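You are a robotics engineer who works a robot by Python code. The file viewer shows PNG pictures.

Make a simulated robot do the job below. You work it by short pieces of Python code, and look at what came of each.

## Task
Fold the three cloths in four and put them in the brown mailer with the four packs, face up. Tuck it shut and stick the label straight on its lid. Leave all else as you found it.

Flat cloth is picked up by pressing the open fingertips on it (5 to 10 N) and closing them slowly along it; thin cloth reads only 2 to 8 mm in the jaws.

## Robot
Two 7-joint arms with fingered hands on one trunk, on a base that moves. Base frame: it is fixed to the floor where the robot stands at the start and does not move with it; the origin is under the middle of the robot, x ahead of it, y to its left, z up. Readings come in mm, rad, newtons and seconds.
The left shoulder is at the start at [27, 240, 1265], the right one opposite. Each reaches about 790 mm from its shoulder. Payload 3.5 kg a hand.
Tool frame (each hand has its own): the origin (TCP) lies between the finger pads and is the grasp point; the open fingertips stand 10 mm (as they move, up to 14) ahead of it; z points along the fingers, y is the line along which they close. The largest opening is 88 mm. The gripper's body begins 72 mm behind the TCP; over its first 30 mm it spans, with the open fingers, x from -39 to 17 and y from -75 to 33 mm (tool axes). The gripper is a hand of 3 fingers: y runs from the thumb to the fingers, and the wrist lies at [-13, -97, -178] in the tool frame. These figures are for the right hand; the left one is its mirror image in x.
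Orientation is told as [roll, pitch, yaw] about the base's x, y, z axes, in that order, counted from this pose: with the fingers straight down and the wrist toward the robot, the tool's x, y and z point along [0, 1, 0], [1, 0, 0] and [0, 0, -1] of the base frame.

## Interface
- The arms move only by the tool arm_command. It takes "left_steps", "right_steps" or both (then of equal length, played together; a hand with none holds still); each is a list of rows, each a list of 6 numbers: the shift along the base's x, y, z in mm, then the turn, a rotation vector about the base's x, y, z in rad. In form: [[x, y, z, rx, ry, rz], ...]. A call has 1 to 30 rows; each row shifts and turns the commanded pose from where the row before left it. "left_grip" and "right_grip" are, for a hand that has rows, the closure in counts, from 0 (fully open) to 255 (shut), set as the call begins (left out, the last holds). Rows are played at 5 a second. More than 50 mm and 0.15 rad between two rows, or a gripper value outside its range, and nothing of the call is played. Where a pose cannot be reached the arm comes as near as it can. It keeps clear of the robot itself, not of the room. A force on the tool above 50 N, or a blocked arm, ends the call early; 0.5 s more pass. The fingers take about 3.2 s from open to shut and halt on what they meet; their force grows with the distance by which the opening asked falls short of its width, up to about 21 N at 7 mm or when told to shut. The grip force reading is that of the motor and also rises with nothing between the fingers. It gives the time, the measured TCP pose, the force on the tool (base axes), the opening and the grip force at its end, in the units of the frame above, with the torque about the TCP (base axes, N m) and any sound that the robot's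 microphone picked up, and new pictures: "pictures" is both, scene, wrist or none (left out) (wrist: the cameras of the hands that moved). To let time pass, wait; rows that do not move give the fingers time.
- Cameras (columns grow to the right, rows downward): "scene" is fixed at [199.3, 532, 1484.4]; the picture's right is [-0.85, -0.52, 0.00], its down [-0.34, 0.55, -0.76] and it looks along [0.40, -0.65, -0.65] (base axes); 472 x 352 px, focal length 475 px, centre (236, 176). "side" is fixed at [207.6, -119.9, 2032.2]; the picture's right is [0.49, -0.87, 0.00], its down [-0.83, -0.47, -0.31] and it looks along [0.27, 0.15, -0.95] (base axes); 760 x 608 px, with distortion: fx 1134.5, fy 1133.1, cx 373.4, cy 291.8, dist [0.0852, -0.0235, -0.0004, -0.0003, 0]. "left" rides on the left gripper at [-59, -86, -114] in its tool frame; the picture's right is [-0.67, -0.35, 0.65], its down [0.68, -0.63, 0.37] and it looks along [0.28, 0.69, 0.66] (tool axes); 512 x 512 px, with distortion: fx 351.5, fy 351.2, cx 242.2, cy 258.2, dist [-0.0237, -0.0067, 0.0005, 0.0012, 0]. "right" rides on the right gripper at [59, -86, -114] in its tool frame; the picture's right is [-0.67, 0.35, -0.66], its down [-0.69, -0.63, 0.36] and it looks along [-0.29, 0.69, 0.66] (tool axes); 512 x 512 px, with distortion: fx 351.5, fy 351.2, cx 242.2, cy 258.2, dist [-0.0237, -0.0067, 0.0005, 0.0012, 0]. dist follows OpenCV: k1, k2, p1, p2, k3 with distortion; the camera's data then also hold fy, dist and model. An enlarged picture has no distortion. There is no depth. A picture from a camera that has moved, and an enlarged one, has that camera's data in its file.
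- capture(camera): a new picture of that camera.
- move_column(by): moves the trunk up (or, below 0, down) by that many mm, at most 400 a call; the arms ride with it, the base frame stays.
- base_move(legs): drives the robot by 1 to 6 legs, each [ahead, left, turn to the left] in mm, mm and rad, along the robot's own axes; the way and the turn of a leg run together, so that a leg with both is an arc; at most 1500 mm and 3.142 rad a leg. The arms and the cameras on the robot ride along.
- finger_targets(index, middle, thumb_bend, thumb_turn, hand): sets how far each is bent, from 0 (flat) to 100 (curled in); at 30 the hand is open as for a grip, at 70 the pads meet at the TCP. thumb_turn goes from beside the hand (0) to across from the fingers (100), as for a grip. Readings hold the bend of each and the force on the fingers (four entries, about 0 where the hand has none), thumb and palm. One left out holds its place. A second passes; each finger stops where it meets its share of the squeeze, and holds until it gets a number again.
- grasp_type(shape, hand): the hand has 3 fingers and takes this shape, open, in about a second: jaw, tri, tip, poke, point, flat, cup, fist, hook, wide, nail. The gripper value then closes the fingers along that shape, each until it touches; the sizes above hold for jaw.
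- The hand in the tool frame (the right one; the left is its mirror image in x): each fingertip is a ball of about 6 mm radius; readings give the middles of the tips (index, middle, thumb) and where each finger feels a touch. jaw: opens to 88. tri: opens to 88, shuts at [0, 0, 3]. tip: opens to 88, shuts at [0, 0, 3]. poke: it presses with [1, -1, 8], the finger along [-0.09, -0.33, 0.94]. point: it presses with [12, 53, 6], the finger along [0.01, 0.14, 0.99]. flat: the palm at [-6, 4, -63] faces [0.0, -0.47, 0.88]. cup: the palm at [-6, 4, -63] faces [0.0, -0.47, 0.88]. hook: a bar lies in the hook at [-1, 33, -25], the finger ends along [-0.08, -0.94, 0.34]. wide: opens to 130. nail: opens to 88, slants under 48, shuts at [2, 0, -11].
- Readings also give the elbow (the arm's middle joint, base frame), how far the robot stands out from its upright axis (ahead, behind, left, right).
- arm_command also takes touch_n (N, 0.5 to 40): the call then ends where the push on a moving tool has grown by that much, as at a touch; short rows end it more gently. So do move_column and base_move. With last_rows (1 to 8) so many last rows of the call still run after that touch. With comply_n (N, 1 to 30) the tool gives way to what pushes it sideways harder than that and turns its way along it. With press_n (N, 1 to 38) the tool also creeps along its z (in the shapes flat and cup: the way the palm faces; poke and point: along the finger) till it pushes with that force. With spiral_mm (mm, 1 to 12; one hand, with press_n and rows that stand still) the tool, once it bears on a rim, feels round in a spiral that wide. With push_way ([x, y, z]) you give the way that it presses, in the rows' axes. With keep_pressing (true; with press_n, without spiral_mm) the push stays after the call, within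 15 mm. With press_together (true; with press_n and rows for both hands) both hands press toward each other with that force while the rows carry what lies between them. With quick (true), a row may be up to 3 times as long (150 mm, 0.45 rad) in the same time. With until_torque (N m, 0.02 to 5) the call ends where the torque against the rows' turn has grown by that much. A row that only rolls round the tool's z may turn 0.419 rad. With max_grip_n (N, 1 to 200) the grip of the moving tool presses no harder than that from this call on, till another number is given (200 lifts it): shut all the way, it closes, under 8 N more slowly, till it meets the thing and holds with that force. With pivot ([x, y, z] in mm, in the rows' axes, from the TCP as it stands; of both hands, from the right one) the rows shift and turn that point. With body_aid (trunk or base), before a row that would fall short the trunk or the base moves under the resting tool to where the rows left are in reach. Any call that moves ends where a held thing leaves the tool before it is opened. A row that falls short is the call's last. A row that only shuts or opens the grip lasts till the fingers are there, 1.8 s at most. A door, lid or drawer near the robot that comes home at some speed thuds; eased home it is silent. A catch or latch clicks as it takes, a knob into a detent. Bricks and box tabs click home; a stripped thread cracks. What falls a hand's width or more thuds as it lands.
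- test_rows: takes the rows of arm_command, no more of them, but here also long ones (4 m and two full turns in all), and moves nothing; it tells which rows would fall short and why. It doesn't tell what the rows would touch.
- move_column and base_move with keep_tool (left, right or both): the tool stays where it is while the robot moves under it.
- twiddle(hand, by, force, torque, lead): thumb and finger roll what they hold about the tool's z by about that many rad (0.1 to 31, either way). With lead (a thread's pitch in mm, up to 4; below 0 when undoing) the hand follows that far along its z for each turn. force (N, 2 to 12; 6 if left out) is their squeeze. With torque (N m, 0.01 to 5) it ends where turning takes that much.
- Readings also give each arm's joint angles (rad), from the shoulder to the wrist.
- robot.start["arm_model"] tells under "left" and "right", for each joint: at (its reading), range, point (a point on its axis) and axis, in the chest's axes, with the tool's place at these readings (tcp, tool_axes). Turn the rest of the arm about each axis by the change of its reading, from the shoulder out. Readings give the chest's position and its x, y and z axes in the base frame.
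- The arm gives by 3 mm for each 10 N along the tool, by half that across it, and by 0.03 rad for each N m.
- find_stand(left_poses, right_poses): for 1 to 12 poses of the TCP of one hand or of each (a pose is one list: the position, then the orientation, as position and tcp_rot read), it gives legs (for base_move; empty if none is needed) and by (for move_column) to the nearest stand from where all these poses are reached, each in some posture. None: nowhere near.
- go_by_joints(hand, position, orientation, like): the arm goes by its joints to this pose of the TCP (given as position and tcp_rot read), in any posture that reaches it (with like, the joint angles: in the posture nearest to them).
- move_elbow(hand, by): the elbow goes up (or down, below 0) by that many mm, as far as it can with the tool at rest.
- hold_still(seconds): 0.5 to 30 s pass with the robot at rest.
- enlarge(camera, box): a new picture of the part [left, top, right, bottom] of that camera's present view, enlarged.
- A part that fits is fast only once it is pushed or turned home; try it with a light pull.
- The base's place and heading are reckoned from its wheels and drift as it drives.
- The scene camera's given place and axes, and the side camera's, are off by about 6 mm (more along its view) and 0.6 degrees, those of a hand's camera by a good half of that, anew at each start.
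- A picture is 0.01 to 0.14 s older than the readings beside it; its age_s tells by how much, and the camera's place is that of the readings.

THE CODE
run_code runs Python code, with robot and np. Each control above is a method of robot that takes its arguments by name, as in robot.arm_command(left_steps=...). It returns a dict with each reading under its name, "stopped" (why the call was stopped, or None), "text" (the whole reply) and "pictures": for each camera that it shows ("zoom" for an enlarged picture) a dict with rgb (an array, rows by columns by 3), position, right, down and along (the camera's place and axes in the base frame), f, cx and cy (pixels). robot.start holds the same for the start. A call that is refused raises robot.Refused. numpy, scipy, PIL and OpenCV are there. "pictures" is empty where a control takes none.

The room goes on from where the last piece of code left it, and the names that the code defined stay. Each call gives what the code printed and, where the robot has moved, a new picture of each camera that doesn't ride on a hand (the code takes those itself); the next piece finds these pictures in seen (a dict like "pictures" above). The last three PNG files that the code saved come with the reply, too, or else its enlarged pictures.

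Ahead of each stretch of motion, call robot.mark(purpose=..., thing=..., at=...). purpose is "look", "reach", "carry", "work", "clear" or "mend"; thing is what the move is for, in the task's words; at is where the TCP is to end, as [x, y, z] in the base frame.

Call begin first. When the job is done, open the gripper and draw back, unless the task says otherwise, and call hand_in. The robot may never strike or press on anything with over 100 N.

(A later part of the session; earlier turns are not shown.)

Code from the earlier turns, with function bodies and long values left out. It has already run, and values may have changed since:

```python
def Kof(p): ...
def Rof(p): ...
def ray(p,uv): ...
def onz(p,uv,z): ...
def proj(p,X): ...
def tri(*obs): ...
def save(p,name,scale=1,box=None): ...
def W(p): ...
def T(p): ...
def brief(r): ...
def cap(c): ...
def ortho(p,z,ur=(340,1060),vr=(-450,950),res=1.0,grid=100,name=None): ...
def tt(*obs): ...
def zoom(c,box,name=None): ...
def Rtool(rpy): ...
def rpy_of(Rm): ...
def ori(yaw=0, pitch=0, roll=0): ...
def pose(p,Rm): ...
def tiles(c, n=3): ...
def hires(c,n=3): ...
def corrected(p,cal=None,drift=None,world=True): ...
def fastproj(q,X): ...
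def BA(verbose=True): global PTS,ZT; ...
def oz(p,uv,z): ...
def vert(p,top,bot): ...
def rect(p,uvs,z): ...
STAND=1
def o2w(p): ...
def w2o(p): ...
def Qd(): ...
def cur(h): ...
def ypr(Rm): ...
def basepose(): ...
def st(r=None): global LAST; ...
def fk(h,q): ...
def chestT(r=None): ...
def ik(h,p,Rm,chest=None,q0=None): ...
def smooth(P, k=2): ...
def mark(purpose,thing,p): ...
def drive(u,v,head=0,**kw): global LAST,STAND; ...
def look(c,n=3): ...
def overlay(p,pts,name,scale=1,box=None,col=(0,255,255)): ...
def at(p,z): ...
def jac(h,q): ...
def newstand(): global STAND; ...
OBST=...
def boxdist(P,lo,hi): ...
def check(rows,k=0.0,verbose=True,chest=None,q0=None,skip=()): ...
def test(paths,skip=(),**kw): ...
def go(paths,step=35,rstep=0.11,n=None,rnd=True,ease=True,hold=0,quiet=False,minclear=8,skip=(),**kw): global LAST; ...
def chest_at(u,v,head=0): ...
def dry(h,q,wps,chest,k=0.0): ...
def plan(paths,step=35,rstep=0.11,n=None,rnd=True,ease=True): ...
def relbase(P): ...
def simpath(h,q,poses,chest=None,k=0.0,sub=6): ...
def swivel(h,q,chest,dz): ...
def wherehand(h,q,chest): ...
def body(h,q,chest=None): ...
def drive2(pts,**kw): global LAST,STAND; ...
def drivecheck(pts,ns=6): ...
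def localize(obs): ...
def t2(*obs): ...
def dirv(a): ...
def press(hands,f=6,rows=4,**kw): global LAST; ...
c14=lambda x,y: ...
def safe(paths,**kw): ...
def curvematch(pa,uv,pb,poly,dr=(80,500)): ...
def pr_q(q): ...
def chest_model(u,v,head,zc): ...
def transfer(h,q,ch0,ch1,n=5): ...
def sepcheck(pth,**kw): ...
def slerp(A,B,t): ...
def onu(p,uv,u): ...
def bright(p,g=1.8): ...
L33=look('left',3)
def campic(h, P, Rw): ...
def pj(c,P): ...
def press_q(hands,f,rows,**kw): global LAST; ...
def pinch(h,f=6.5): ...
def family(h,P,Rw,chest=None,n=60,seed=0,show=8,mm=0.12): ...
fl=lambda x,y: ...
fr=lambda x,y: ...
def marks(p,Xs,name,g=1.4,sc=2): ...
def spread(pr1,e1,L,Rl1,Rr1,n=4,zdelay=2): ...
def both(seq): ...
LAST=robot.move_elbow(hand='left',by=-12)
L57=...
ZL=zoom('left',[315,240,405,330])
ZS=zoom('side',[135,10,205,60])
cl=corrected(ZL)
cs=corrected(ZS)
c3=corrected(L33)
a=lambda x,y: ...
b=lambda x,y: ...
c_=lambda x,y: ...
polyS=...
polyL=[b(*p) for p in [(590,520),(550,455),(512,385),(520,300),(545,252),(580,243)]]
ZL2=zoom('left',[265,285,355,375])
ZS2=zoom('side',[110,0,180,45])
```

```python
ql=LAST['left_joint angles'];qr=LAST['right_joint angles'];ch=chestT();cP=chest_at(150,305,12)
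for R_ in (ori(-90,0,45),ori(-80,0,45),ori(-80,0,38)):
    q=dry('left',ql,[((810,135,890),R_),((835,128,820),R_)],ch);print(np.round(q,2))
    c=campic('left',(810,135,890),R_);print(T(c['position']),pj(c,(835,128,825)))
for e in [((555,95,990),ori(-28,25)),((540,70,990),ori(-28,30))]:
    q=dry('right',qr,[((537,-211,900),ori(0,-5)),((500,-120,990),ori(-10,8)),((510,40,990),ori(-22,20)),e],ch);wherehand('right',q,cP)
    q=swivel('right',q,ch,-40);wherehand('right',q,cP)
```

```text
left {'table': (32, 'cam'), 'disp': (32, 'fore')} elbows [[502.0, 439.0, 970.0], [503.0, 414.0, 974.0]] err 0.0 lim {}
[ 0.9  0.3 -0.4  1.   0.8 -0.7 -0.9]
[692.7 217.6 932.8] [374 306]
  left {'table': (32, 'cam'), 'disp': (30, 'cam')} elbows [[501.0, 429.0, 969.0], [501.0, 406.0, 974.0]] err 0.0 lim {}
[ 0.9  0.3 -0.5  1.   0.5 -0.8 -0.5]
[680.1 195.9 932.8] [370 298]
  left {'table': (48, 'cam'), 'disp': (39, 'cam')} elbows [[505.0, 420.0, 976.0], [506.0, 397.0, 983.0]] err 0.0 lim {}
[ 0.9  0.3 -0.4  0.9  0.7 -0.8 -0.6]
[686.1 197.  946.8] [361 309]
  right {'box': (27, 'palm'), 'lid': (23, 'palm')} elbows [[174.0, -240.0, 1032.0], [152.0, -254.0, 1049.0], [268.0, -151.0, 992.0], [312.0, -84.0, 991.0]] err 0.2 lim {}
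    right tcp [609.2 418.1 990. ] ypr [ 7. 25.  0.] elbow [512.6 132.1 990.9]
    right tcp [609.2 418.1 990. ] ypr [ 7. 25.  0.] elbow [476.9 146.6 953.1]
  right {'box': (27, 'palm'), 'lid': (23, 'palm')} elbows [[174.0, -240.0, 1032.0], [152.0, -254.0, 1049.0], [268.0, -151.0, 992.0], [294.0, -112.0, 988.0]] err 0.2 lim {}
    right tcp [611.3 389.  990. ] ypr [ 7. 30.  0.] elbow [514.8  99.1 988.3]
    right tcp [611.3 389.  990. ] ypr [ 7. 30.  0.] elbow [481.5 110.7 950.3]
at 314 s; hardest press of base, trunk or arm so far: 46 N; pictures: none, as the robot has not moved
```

```python
RE=ori(-85,0,40)
P={'left':[((790,165,940),ori(-65,4,22)),((815,135,875),RE)],'right':[((540,-211,875),ori(0,-6)),((525,-195,935),ori(0,0)),((500,-100,990),ori(-12,10)),((510,40,990),ori(-22,20)),((550,95,990),ori(-28,25))]}
test(P,skip=('box',))
mark('reach','grey cloth',(835,128,820))
go(P,skip=('box',),minclear=15,left_grip=180,right_grip=142)
L61=look('left',3);save(bright(L61,1.6),'l.png',1.3,(650,500,1400,1250))
z=zoom('side',[350,240,540,410]);save(bright(z,1.5),'z2.png',1.0)
```

```text
13 rows: every row is in reach
  chk left {'disp': (42, 'cam')} elbow end [503.8 425.1 973.6] err 0.3 limits {}
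  chk right {'lid': (22, 'palm')} elbow end [307.8 -81.  984.6] err 0.2 limits {}
t 317.6 stopped None base [114.1 266.1 -23. ] chest [ 127.5  259.7 1160.9] bow 7.4 out [720.0, 250.0, 380.0, 310.0] trunk [-238.0, 217.0]
  left [815.5 135.9 874.6] ypr [-84.8   0.1  40.1] F [0.3 0.3 0.3] w 26.7 gf 0.0 ff [0.0, 0.1, 0.0, 0.0, 0.0, 0.0] elb [503.1 428.3 973. ] q [0.88, 0.38, -0.36, 1.25, 0.8, -1.06, -0.55]
  right [550.2  94.4 990.3] ypr [-28.1  24.8  -0.1] F [ 2.3 -0.2 -0.9] w 38.9 gf 0.0 ff [0.0, 0.0, 0.0, 0.1, 0.0, 0.0] elb [303.1 -73.5 977. ] q [1.0, 0.22, -0.93, 2.08, 0.87, -2.62, 2.23]
  >> left joints allow a turn about the tool's z of: [1.222, -1.222] | right joints allow a turn about the tool's z of: [0.524, -5.934] | hardest press of base, trunk or arm so far: 46 N | stops so far: 2
at 318 s; hardest press of base, trunk or arm so far: 46 N; pictures: scene, side, l.png, z2.png
```

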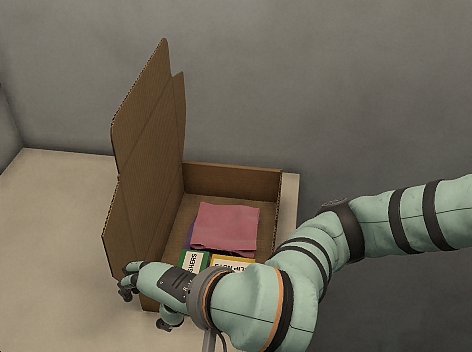

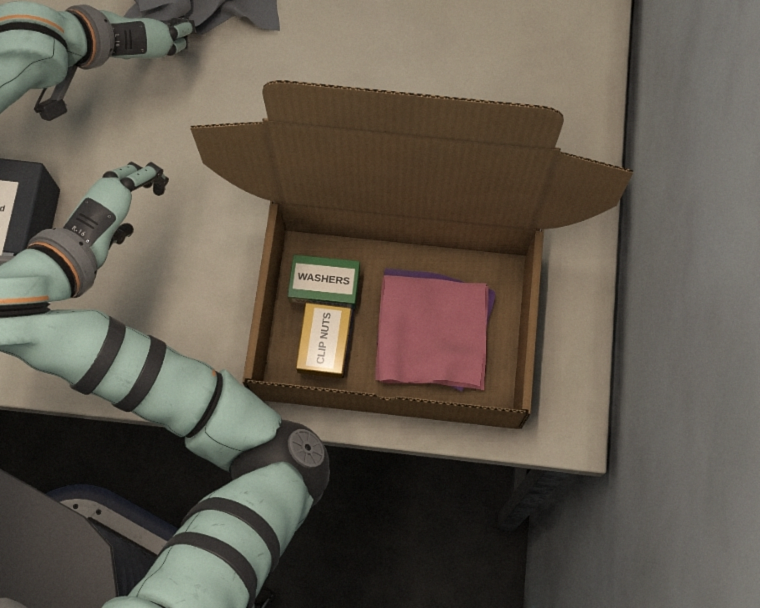

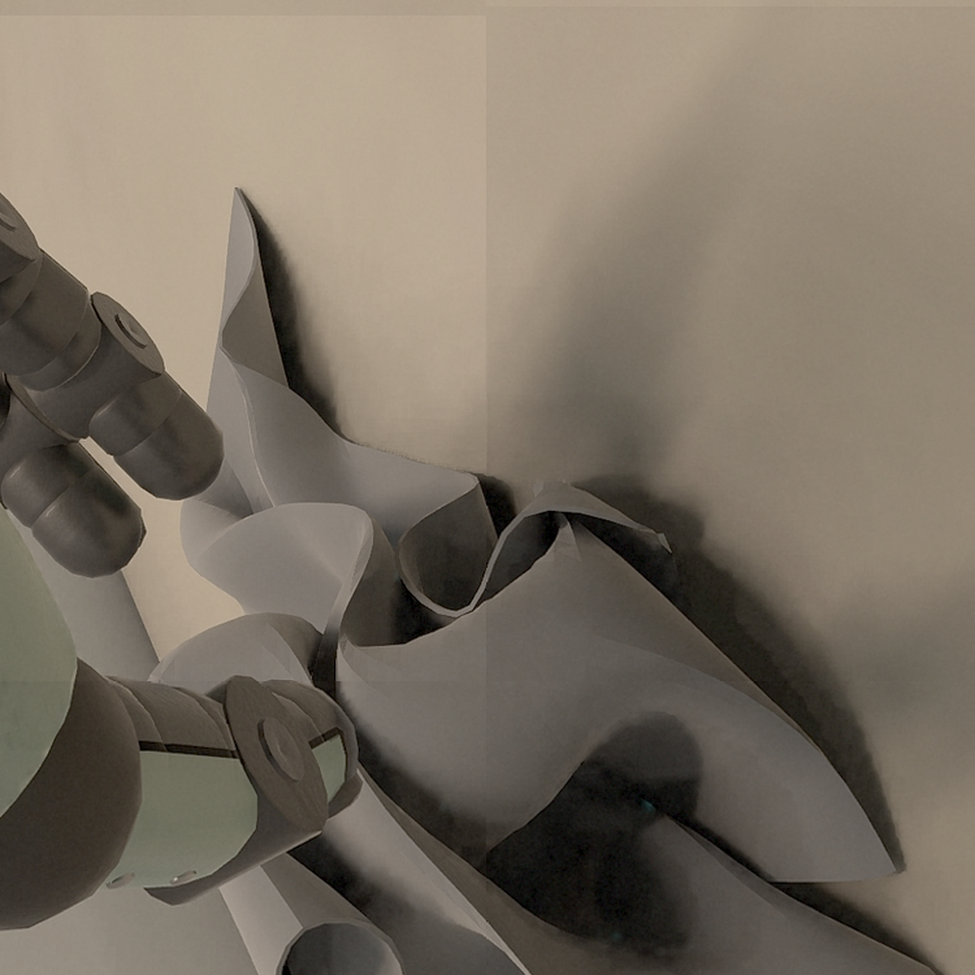

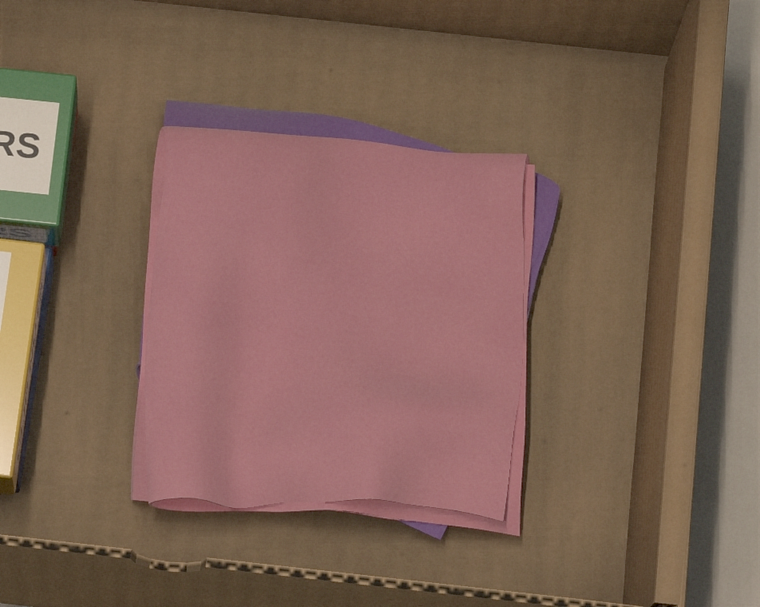

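```python
d=lambda x,y:np.array((650+x/1.3,500+y/1.3))
print(t2((ZL,a(740,655)),(L61,d(668,548))),t2((ZL,a(500,318)),(L61,d(478,476))),t2((ZL,a(600,418)),(L61,d(540,482))))
polyD=[d(*p) for p in [(668,548),(640,525),(600,512),(560,507),(530,513),(505,540),(490,575),(475,605),(450,612),(420,595),(402,565),(403,535),(425,510),(450,500),(478,480)]]
E3=[]
for p in [(738,648),(715,585),(680,530),(625,494),(560,496),(490,512),(428,524),(390,508),(355,450),(337,360),(380,303)]: 
    r=curvematch(ZL,a(*p),L61,polyD,(255,345));print(p,r);E3.append(r[0])
polyD=[d(*p) for p in [(560,515),(555,545),(520,575),(480,605),(440,630),(380,646),(340,648)]]
for p in [(640,543),(550,558),(430,543),(330,505),(262,425)]: print('lobe top',p,curvematch(ZL,a(*p),L61,polyD,(255,345)))
print(t2((L57,np.array((888,838))/.8),(L61,d(902,870))))
```

```text
[833.6 132.9 801.1] [0.7, 0.7]
[858.5 101.  802.5] [1.3, 1.3]
[849.  110.3 800.4] [0.9, 0.9]
[833.6 132.9 801.1] [858.5 101.  802.5] [849.  110.3 800.4]
(738, 648) (array([799.9, 150.1, 852.3]), 0.2)
(715, 585) (array([808.8, 142. , 842.4]), 0.2)
(680, 530) (array([837.2, 123.3, 805.4]), 0.3)
(625, 494) (array([830.6, 127. , 822.5]), 0.3)
(560, 496) (array([835.3, 127.4, 823.7]), 0.2)
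(490, 512) (array([840.2, 129.1, 825.3]), 0.1)
(428, 524) (array([840.1, 132.7, 832.4]), 6.5)
(390, 508) (array([847.3, 129.4, 828. ]), 8.9)
(355, 450) (array([855.7, 122.2, 822.9]), 0.3)
(337, 360) (array([859.2, 114. , 822.6]), 0.3)
(380, 303) (array([856.7, 108.7, 821.7]), 0.3)
lobe top (640, 543) (array([832.9, 128.6, 816.4]), 0.1)
lobe top (550, 558) (array([832. , 134.2, 828.3]), 0.3)
lobe top (430, 543) (array([834.6, 136.9, 839. ]), 2.2)
lobe top (330, 505) (array([854.2, 128.3, 826.5]), 9.6)
lobe top (262, 425) (array([846. , 129.5, 845.9]), 0.1)
[838.7 178.6 798.1] [0.2, 0.2]
[838.7 178.6 798.1]
at 318 s; hardest press of base, trunk or arm so far: 46 N; pictures: none, as the robot has not moved
```

```python
RE=ori(-88,0,40)
go({'left':[((814,117,846),RE),((838,117,816),RE)]},step=15,minclear=5,skip=('table',))
L62=look('left',1);save(bright(L62,1.7),'l0.png',3.5,(190,210,420,440))
go({'left':[((838,129,816),RE)]},n=5,ease=False,hold=2,left_grip=255,minclear=5,skip=('table',))
L63=look('left',1);save(bright(L63,1.7),'l.png',3.5,(190,210,420,440))
```

```text
t 319.0 stopped None base [114.1 266.  -23. ] chest [ 127.8  259.7 1160.9] bow 7.4 out [750.0, 250.0, 350.0, 310.0] trunk [-238.0, 217.0]
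  left [838.1 117.  816.2] ypr [-88.    0.1  39.9] F [-0.3  1.  -0.4] w 26.7 gf 0.0 ff [0.0, 0.0, 0.0, 0.0, 0.0, 0.0] elb [509.  396.4 989. ] q [0.97, 0.32, -0.42, 0.87, 0.89, -0.76, -0.87]
  right [550.4  94.4 990.4] ypr [-28.1  24.9  -0.2] F [ 2.6 -0.  -0.7] w 38.9 gf 0.1 ff [0.0, 0.0, 0.0, 0.0, 0.0, 0.0] elb [303.1 -73.5 977. ] q [1.0, 0.22, -0.93, 2.08, 0.87, -2.62, 2.23]
  >> left joints allow a turn about the tool's z of: [0.524, -0.873] | hardest press of base, trunk or arm so far: 46 N | stops so far: 2
t 321.4 stopped None base [114.1 266.  -23. ] chest [ 127.6  259.8 1160.9] bow 7.4 out [740.0, 250.0, 360.0, 310.0] trunk [-238.0, 217.0]
  left [837.8 128.9 816.3] ypr [-88.    0.1  39.9] F [ 0.1  0.3 -0.3] w 0.0 gf 19.5 ff [0.0, 0.0, 0.0, 0.0, 0.0, 0.1] elb [507.4 408.  984. ] q [0.94, 0.34, -0.41, 0.92, 0.91, -0.78, -0.86]
  right [550.2  94.6 990.4] ypr [-28.1  24.9  -0.2] F [ 2.7  0.  -1.1] w 38.9 gf 0.0 ff [0.0, 0.0, 0.1, 0.0, 0.1, 0.1] elb [303.1 -73.5 977. ] q [1.0, 0.22, -0.93, 2.08, 0.87, -2.62, 2.23]
  >> left joints allow a turn about the tool's z of: [0.524, -1.047] | hardest press of base, trunk or arm so far: 46 N | stops so far: 2
at 322 s; hardest press of base, trunk or arm so far: 46 N; pictures: scene, side, l0.png, l.png
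```

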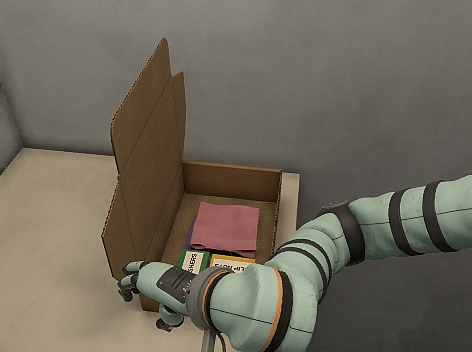

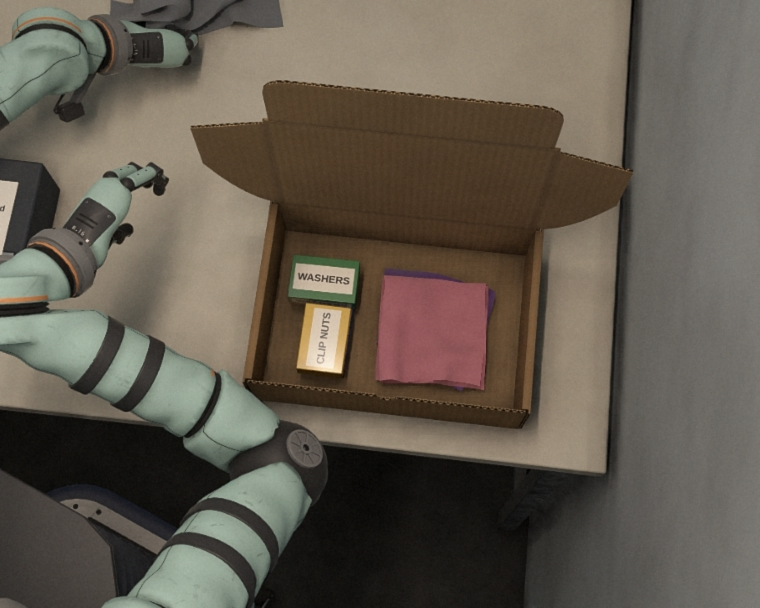

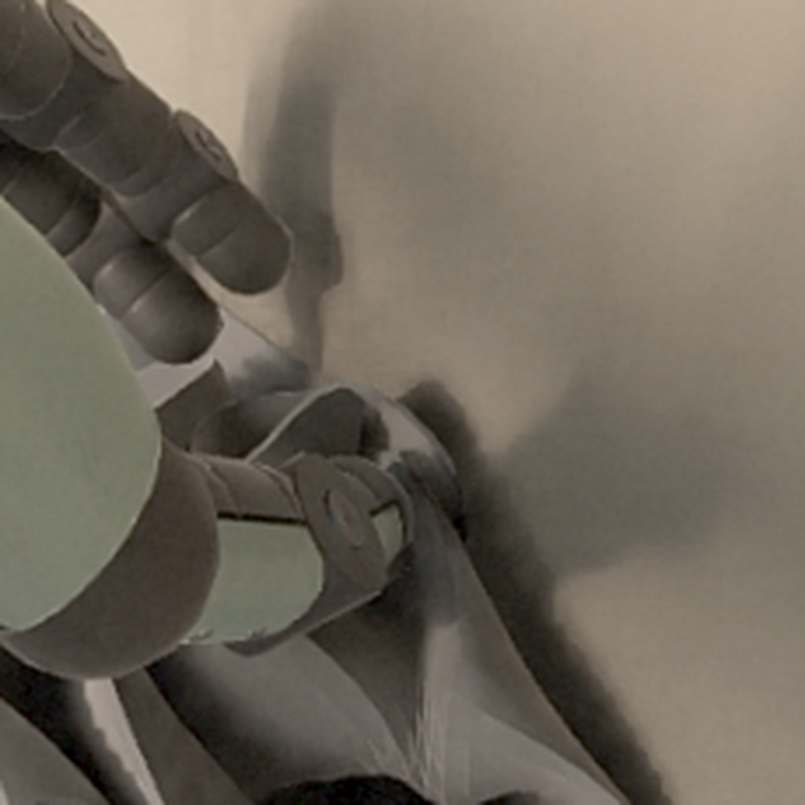

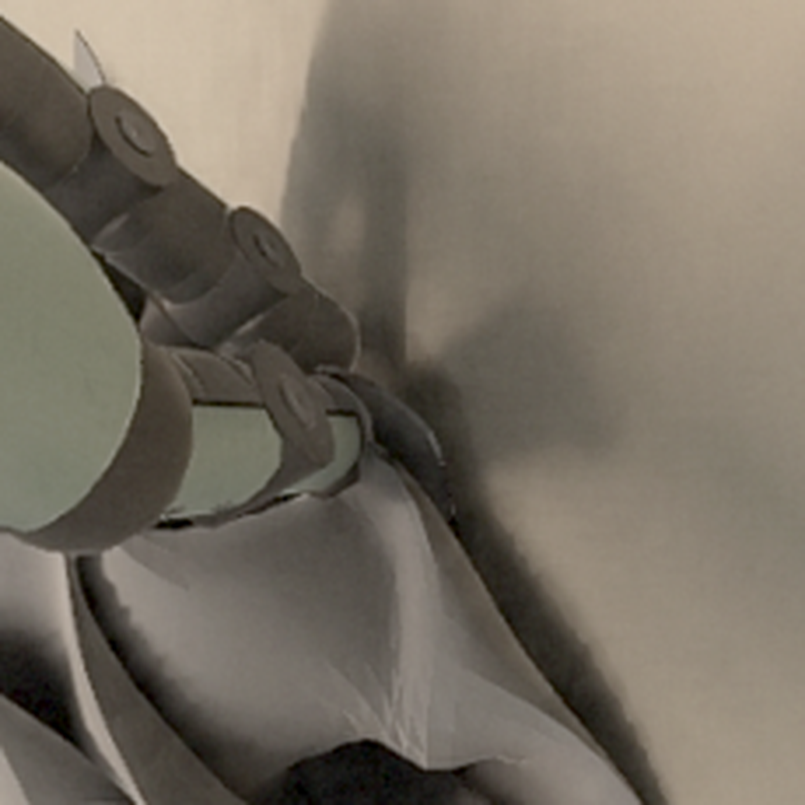

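```python
mark('work','grey cloth',(770,200,890))
go({'left':[((820,132,850),ori(-88,0,38)),((780,165,890),ori(-88,0,32))]},step=22,minclear=15,skip=('table',))
L64=look('left',1);save(bright(L64,1.6),'l.png',2);R64=look('right',1);save(bright(R64,1.6),'r.png',2)
z=zoom('side',[90,0,300,110]);save(bright(z,1.5),'z2.png',1.3)
```

```text
t 324.0 stopped None base [114.1 266.  -23. ] chest [ 127.5  260.1 1160.9] bow 7.4 out [670.0, 250.0, 410.0, 310.0] trunk [-238.0, 217.0]
  left [780.3 164.7 889.8] ypr [-88.   -0.2  32. ] F [ 0.1  0.1 -1.4] w 0.0 gf 20.7 ff [0.0, 0.0, 0.0, 0.1, 0.1, 0.0] elb [504.7 464.7 974. ] q [0.83, 0.49, -0.34, 1.44, 1.07, -1.29, -0.47]
  right [550.3  94.8 990.5] ypr [-28.1  24.9  -0.2] F [ 2.6  0.3 -1.2] w 38.9 gf 0.0 ff [0.1, 0.1, 0.1, 0.1, 0.0, 0.0] elb [303.1 -73.5 978. ] q [1.0, 0.22, -0.93, 2.08, 0.87, -2.62, 2.23]
  >> left joints allow a turn about the tool's z of: [1.571, -1.571] | hardest press of base, trunk or arm so far: 46 N | stops so far: 2
at 324 s; hardest press of base, trunk or arm so far: 46 N; pictures: scene, side, l.png, r.png, z2.png
```

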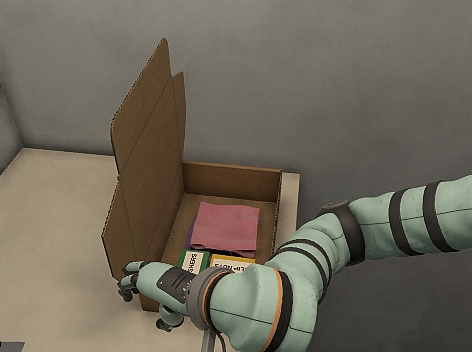

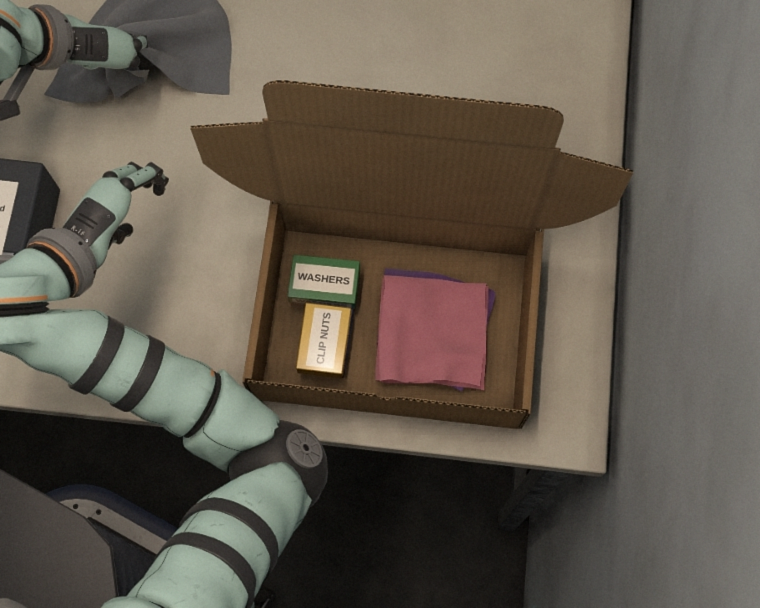

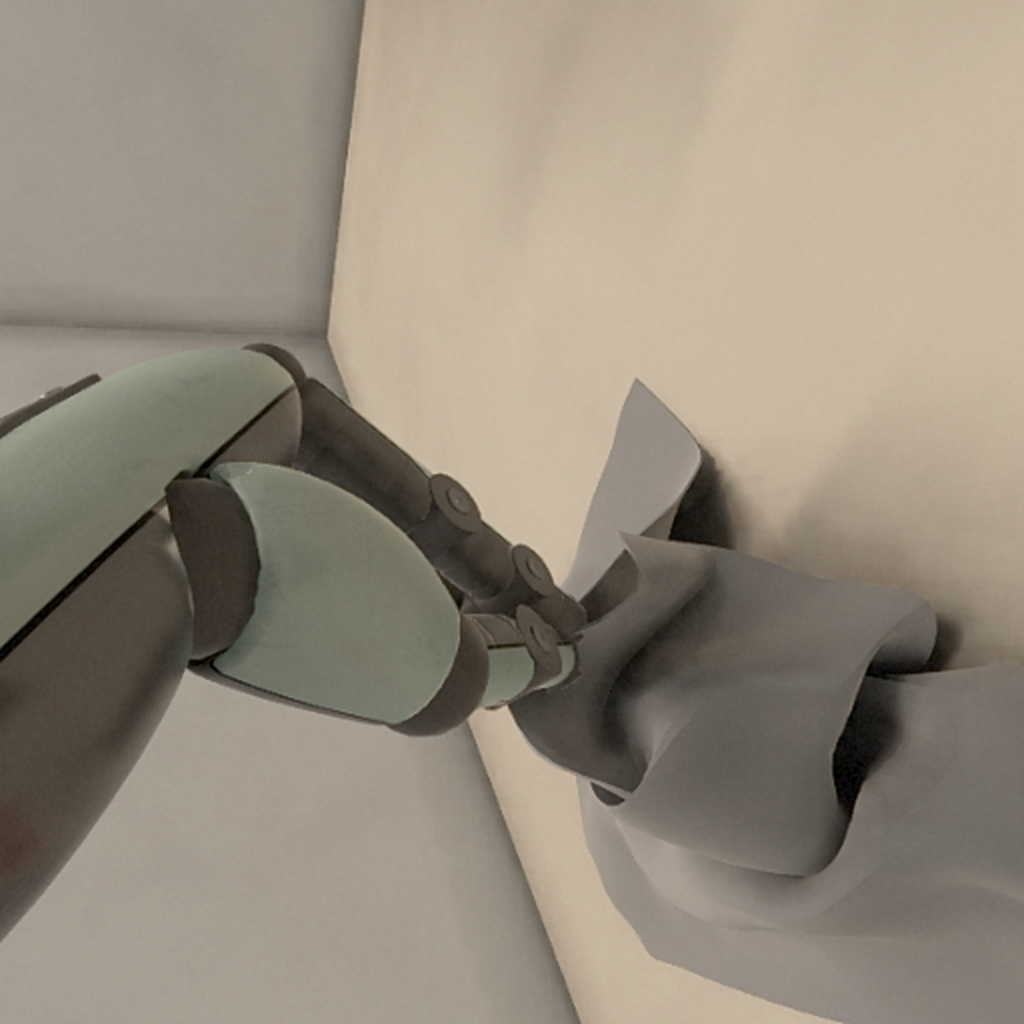

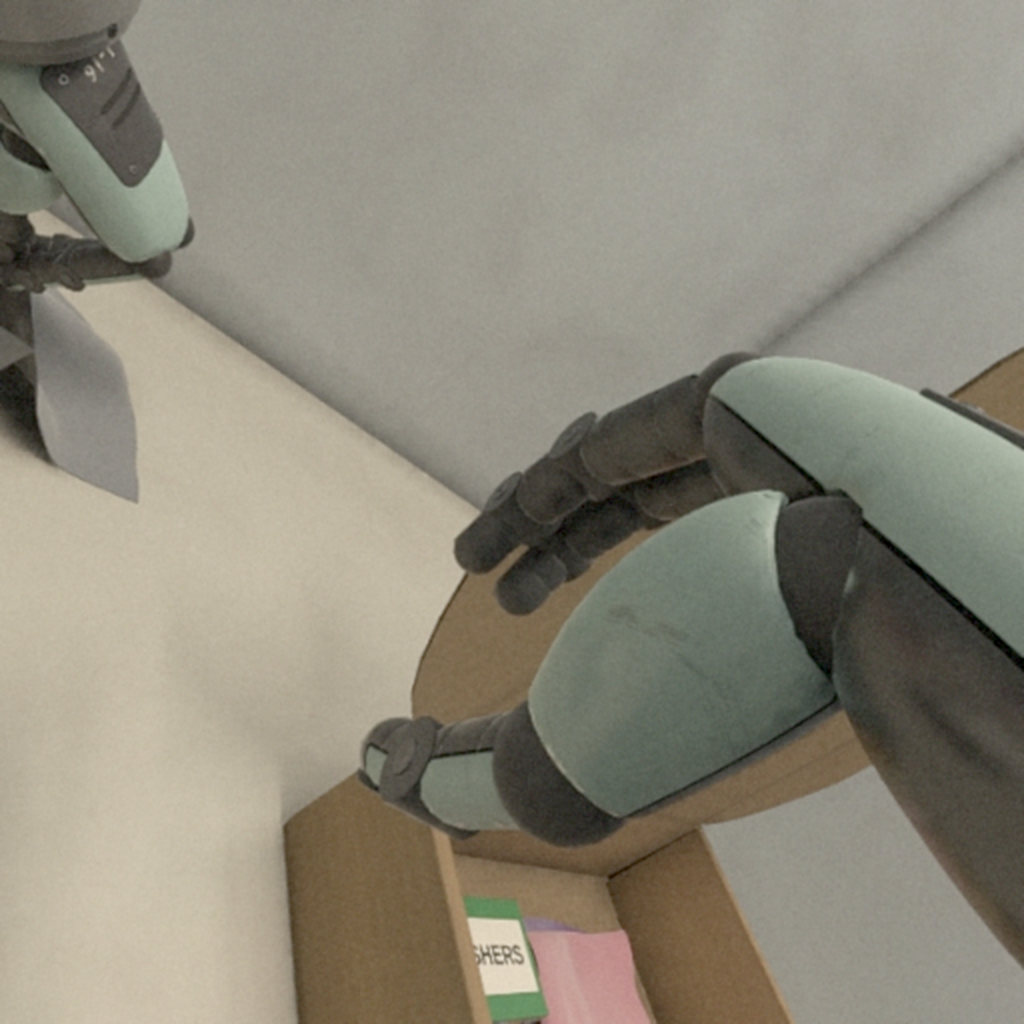

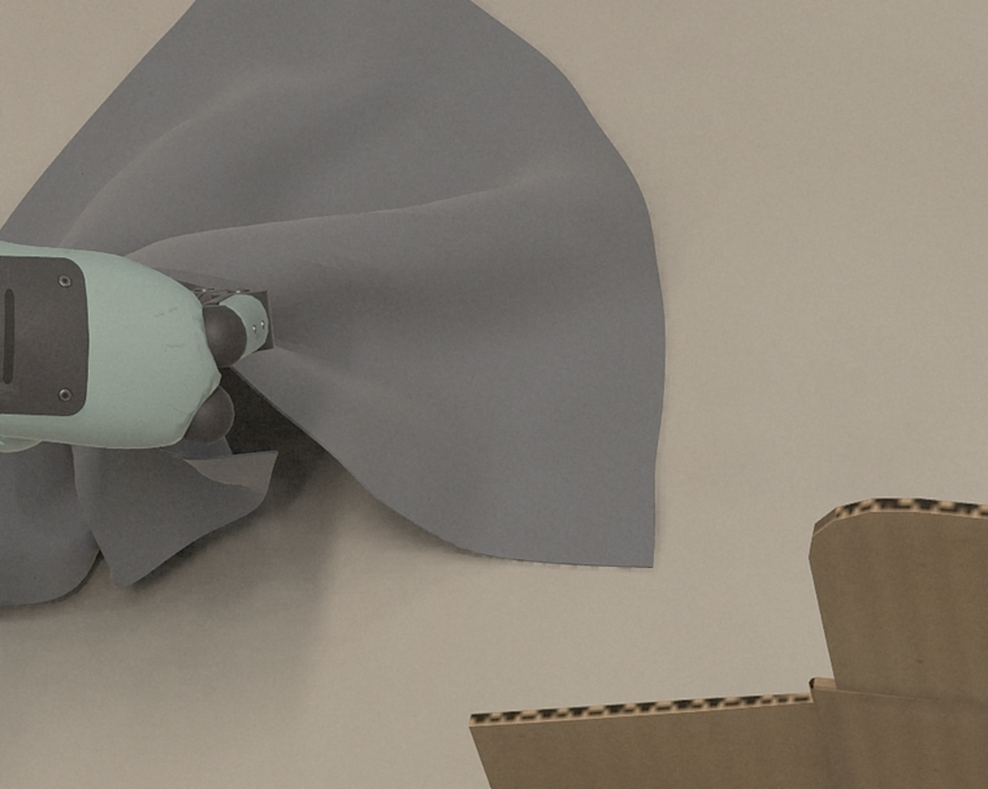

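```python
Lc=corrected(L64);sd=corrected(look('side',1))
print('grey1',oz(Lc,(637/2,379/2),802),oz(sd,(230,94),806),'G',oz(sd,(47,96),806),'F?',oz(Lc,(655/2,955/2),802))
R64c=corrected(R64)
print('E',t2((L64,(622/2,533/2)),(R64,(31/2,351/2))))
a1=ortho(Lc,803,(640,1000),(-20,380),0.6,50);a2=ortho(sd,806,(640,1000),(-20,380),0.6,50)
save(bright({'rgb':np.hstack([a1,a2])},1.4),'o.png')
z=zoom('side',[30,0,240,120]);save(bright(z,1.5),'z2.png',1.3)
```

```text
grey1 [778.2  58.5 802. ] [779.6  56.8 806. ] G [755.4 274.8 806. ] F? [943.6 196.5 802. ]
[770.  145.2 861.9] [0.6, 0.6]
E [770.  145.2 861.9]
at 324 s; hardest press of base, trunk or arm so far: 46 N; pictures: o.png, z2.png
```

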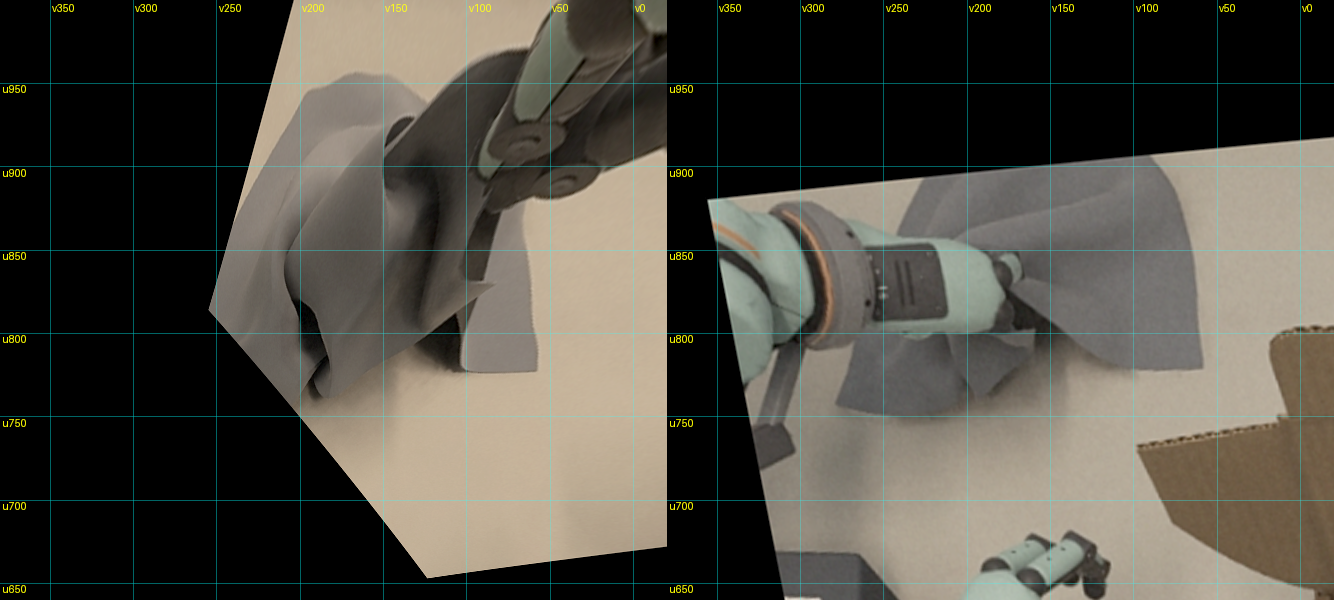

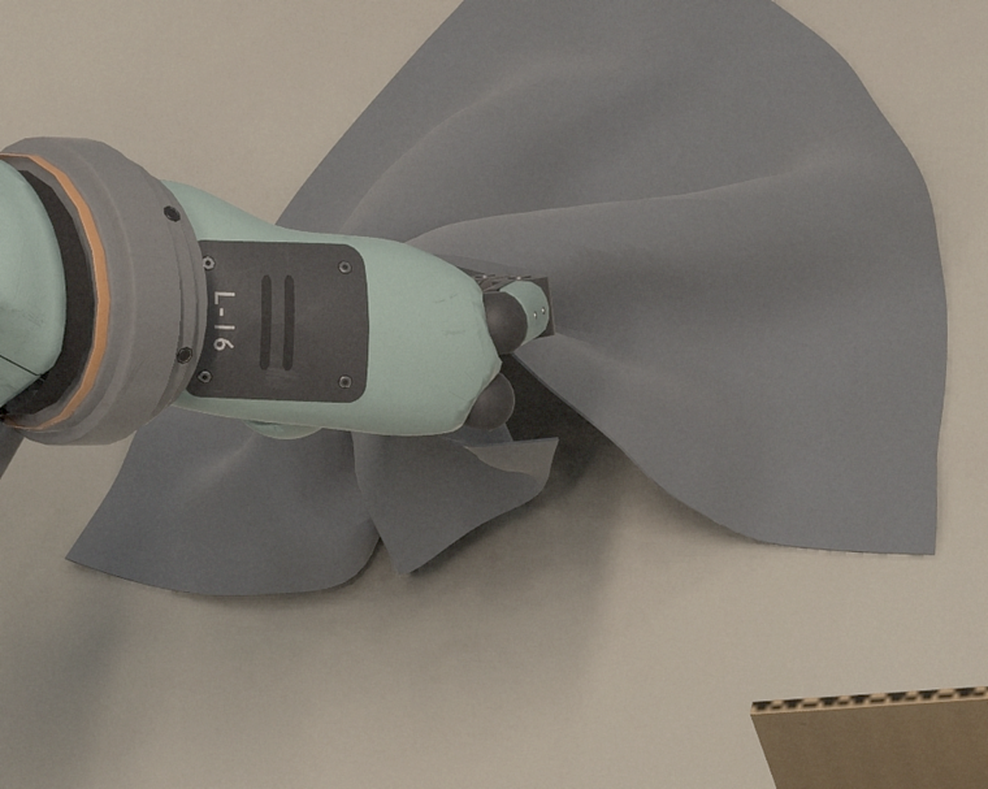

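```python
z=zoom('left',[235,250,395,410]);save(bright(z,2.0),'z.png',2)
z=zoom('right',[0,95,110,260]);save(bright(z,2.0),'z2.png',1.6)
z=zoom('side',[100,25,190,105]);save(bright(z,1.9),'z3.png',1.2)
```

```text
at 324 s; hardest press of base, trunk or arm so far: 46 N; pictures: z.png, z2.png, z3.png
```

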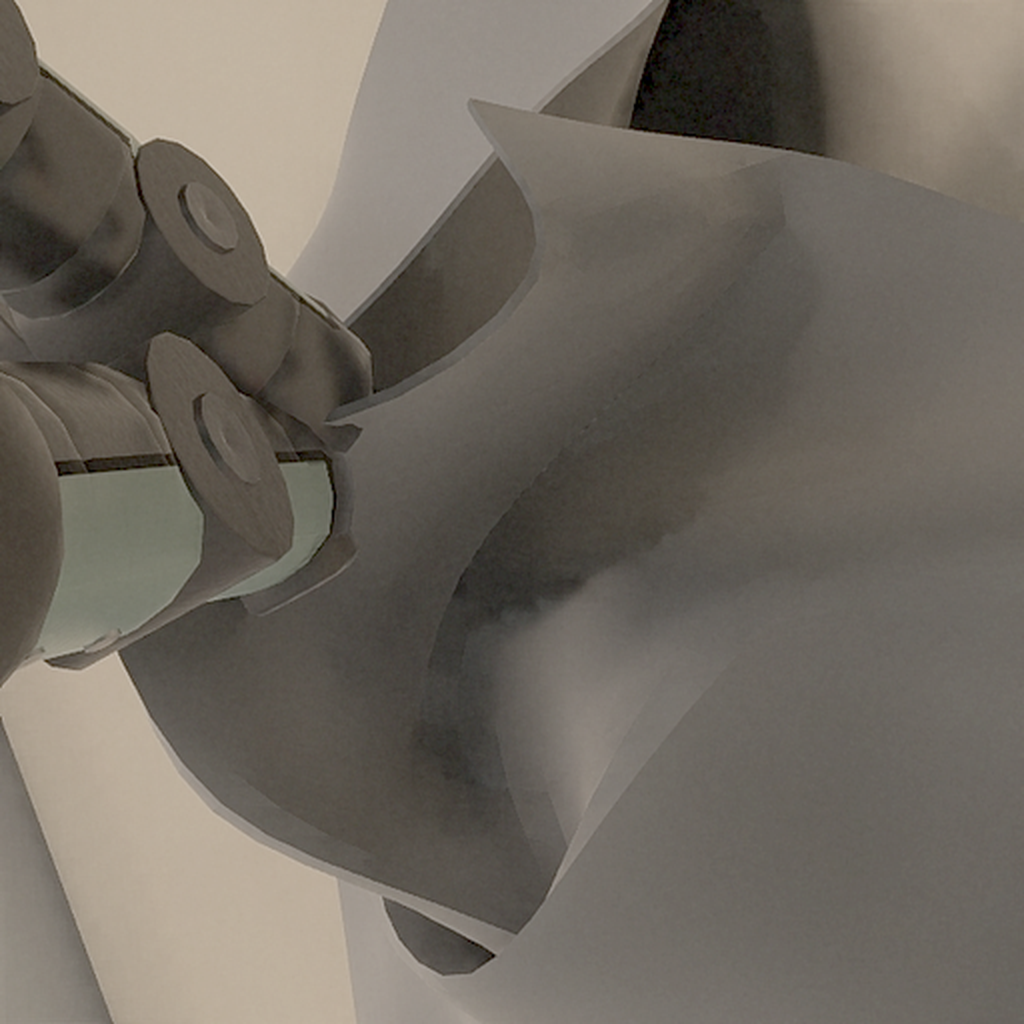

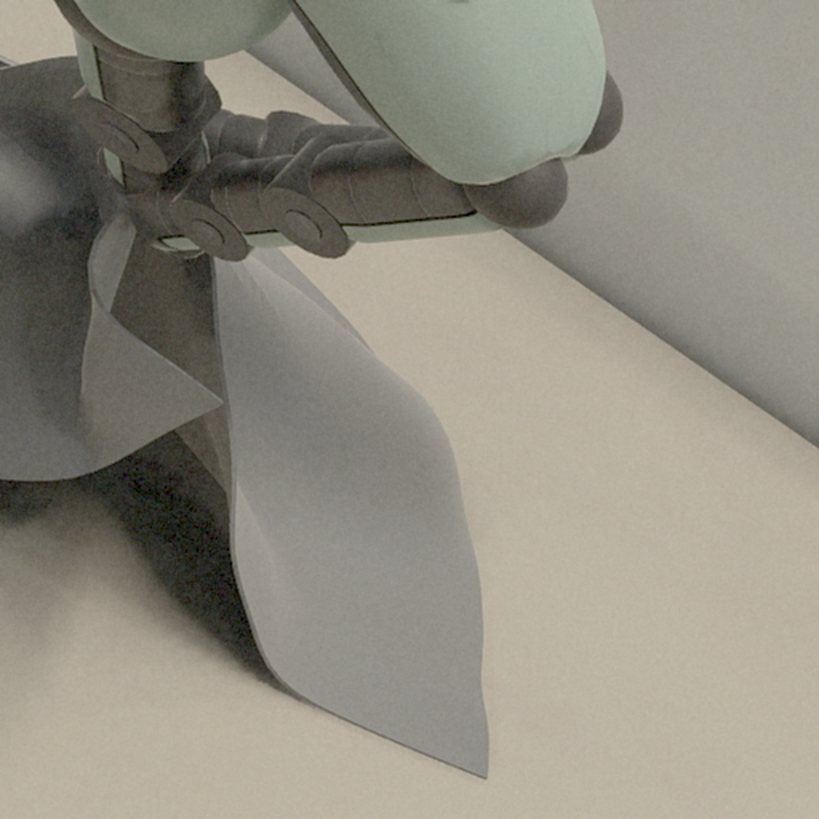

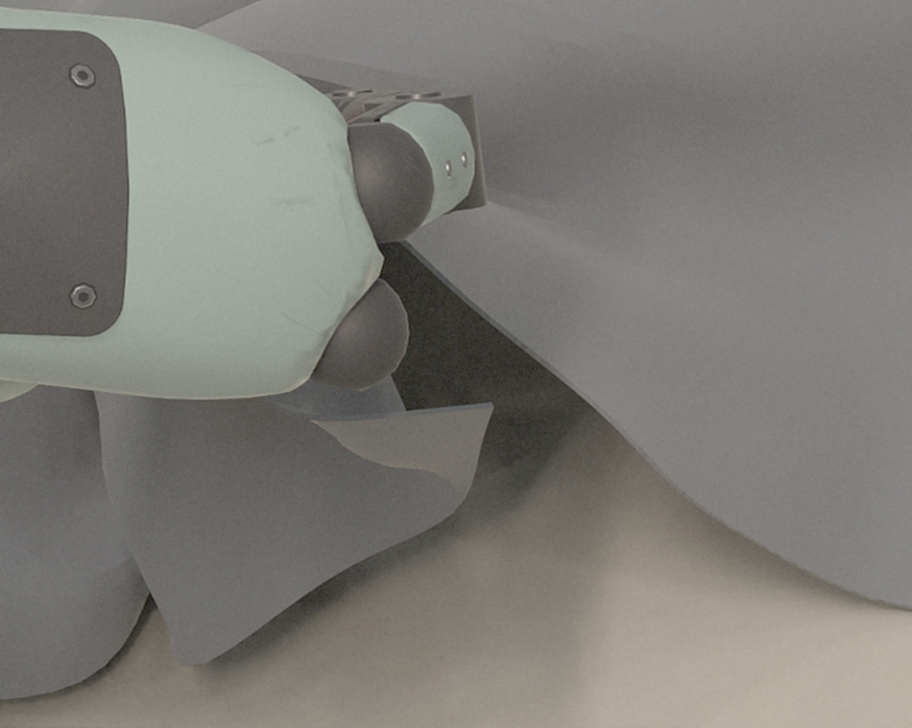

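```python
ql=LAST['left_joint angles'];qr=LAST['right_joint angles'];ch=chestT()
RL=ori(-95,20,28)
q=dry('left',ql,[((765,230,875),ori(-92,10,30)),((752,300,868),RL)],ch);print(np.round(q,2))
for S_ in [(150,310,-3),(150,300,0),(155,320,-5)]:
    cS=chest_at(*S_);print(S_)
    q2=transfer('left',q,ch,cS);wherehand('left',q2,cS);print(np.round(q2,2));wherehand('right',qr,cS)
    q3=dry('right',qr,[((740,200,930),ori(0,12)),((790,160,810),ori(0,0))],cS);print(np.round(q3,2))
```

```text
left {'disp': (23, 'cam')} elbows [[474.0, 532.0, 951.0], [440.0, 582.0, 943.0]] err 0.0 lim {}
[ 0.4  0.7 -0.   1.5  1.8 -1.1 -1.1]
(150, 310, -3)
    left tcp [752. 300. 868.] ypr [-95.  20.  28.] elbow [441.1 585.3 948.5]
[ 0.8  0.3 -0.4  1.3  1.6 -1.1 -1.1]
    right tcp [616.4 299.2 992.9] ypr [-8.  25.  -0.1] elbow [445.7  56.5 977.3]
  right {'disp': (54, 'cam'), 'lid': (25, 'fore'), 'wingL': (-11, 'fore')} elbows [[462.0, -59.0, 1059.0], [468.0, -24.0, 1039.0]] err 0.1 lim {}
[ 1.1  0.5 -1.1  1.2  1.  -1.2  1.2]
(150, 300, 0)
    left tcp [752. 300. 868.] ypr [-95.  20.  28.] elbow [435.3 575.6 954.4]
[ 0.8  0.3 -0.4  1.2  1.6 -1.1 -1.1]
    right tcp [616.4 313.6 992.9] ypr [-5.  25.  -0.1] elbow [458.5  62.3 977.3]
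  right {'disp': (54, 'cam'), 'lid': (16, 'fore'), 'wingL': (-16, 'fore')} elbows [[473.0, -65.0, 1055.0], [476.0, -35.0, 1035.0]] err 0.1 lim {}
[ 1.1  0.6 -1.   1.2  0.9 -1.2  1.3]
(155, 320, -5)
    left tcp [752. 300. 868.] ypr [-95.  20.  28.] elbow [447.5 595.1 942.6]
[ 0.8  0.3 -0.4  1.4  1.6 -1.1 -1. ]
    right tcp [620.8 292.9 992.9] ypr [-10.   25.   -0.1] elbow [441.7  56.3 977.3]
  right {'disp': (54, 'cam'), 'lid': (29, 'fore'), 'wingL': (-9, 'fore')} elbows [[457.0, -56.0, 1061.0], [464.0, -18.0, 1040.0]] err 0.1 lim {}
[ 1.1  0.5 -1.1  1.2  1.  -1.1  1.2]
at 324 s; hardest press of base, trunk or arm so far: 46 N; pictures: none, as the robot has not moved
```

```python
st()
print(OBST)
```

```text
t 324.0 stopped None base [114.1 266.  -23. ] chest [ 127.5  260.1 1160.9] bow 7.4 out [670.0, 250.0, 410.0, 310.0] trunk [-238.0, 217.0]
  left [780.3 164.7 889.8] ypr [-88.   -0.2  32. ] F [ 0.1  0.1 -1.4] w 0.0 gf 20.7 ff [0.0, 0.0, 0.0, 0.1, 0.1, 0.0] elb [504.7 464.7 974. ] q [0.83, 0.49, -0.34, 1.44, 1.07, -1.29, -0.47]
  right [550.3  94.8 990.5] ypr [-28.1  24.9  -0.2] F [ 2.6  0.3 -1.2] w 38.9 gf 0.0 ff [0.1, 0.1, 0.1, 0.1, 0.0, 0.0] elb [303.1 -73.5 978. ] q [1.0, 0.22, -0.93, 2.08, 0.87, -2.62, 2.23]
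  >> left joints allow a turn about the tool's z of: [1.571, -1.571] | hardest press of base, trunk or arm so far: 46 N | stops so far: 2
{'wallL': ([-500, 768, 0], [1100, 900, 2000]), 'wallR': ([-500, -600, 0], [1100, -412, 2000]), 'wallB': ([1025, -600, 0], [1200, 900, 2000]), 'table': ([371, -410, 760], [1030, 760, 807]), 'disp': ([494, 236, 800], [636, 360, 883]), 'box': ([402, -317, 800], [612, -17, 888]), 'lid': ([600, -335, 880], [640, -15, 1170]), 'wingL': ([600, -20, 885], [622, 42, 1060]), 'wingR': ([595, -382, 885], [620, -330, 1060])}
at 324 s; hardest press of base, trunk or arm so far: 46 N; pictures: none, as the robot has not moved
```

```python
pl=look('left');pr=look('right')
save(pl,'l.png',2);save(pr,'r.png',2)
```

```text
at 324 s; hardest press of base, trunk or arm so far: 46 N; pictures: none, as the robot has not moved
```

View l.png

```text
The path l.png is not an absolute path, it should start with `/`. Maybe you meant /l.png?
```

```python
save(bright(pl,1.3),'l.png',2);save(bright(pr,1.3),'r.png',2)
ortho(corrected(pr),804,ur=(600,1040),vr=(-50,500),res=.6,grid=50,name='o.png')
```

```text
at 324 s; hardest press of base, trunk or arm so far: 46 N; pictures: o.png
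```

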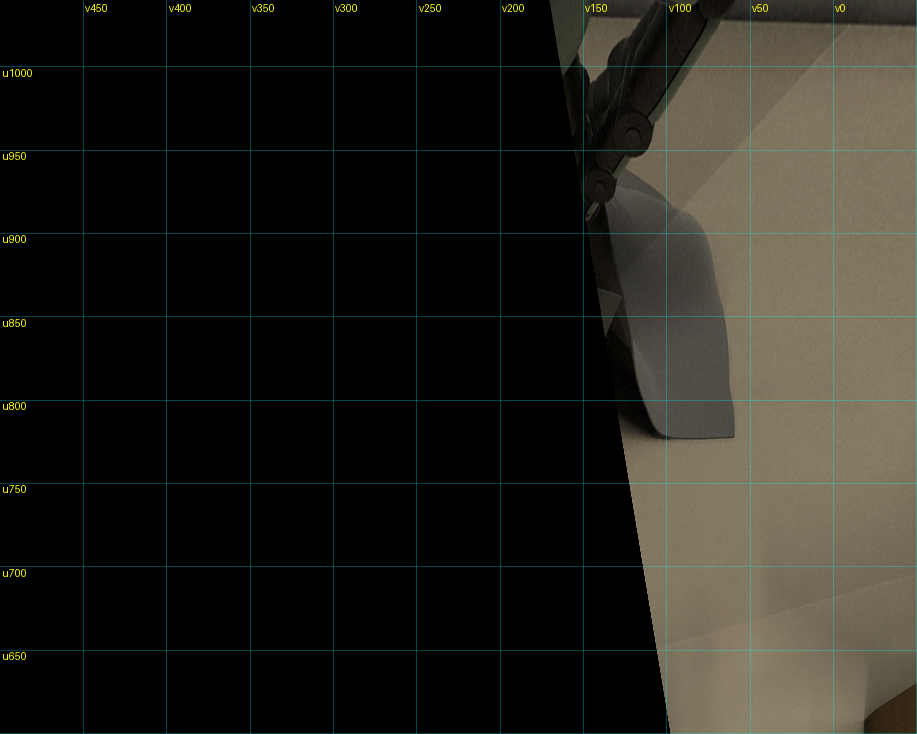

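```python
save(bright(pl,1.5),'l.png',0.67*1536/pl['rgb'].shape[1]);save(bright(pr,1.5),'r.png',0.67*1536/pr['rgb'].shape[1]); print(pl['rgb'].shape)
import os;print(os.getcwd())
```

```text
(1536, 1536, 3)
/workdir/runs/start0
at 324 s; hardest press of base, trunk or arm so far: 46 N; pictures: l.png, r.png
```

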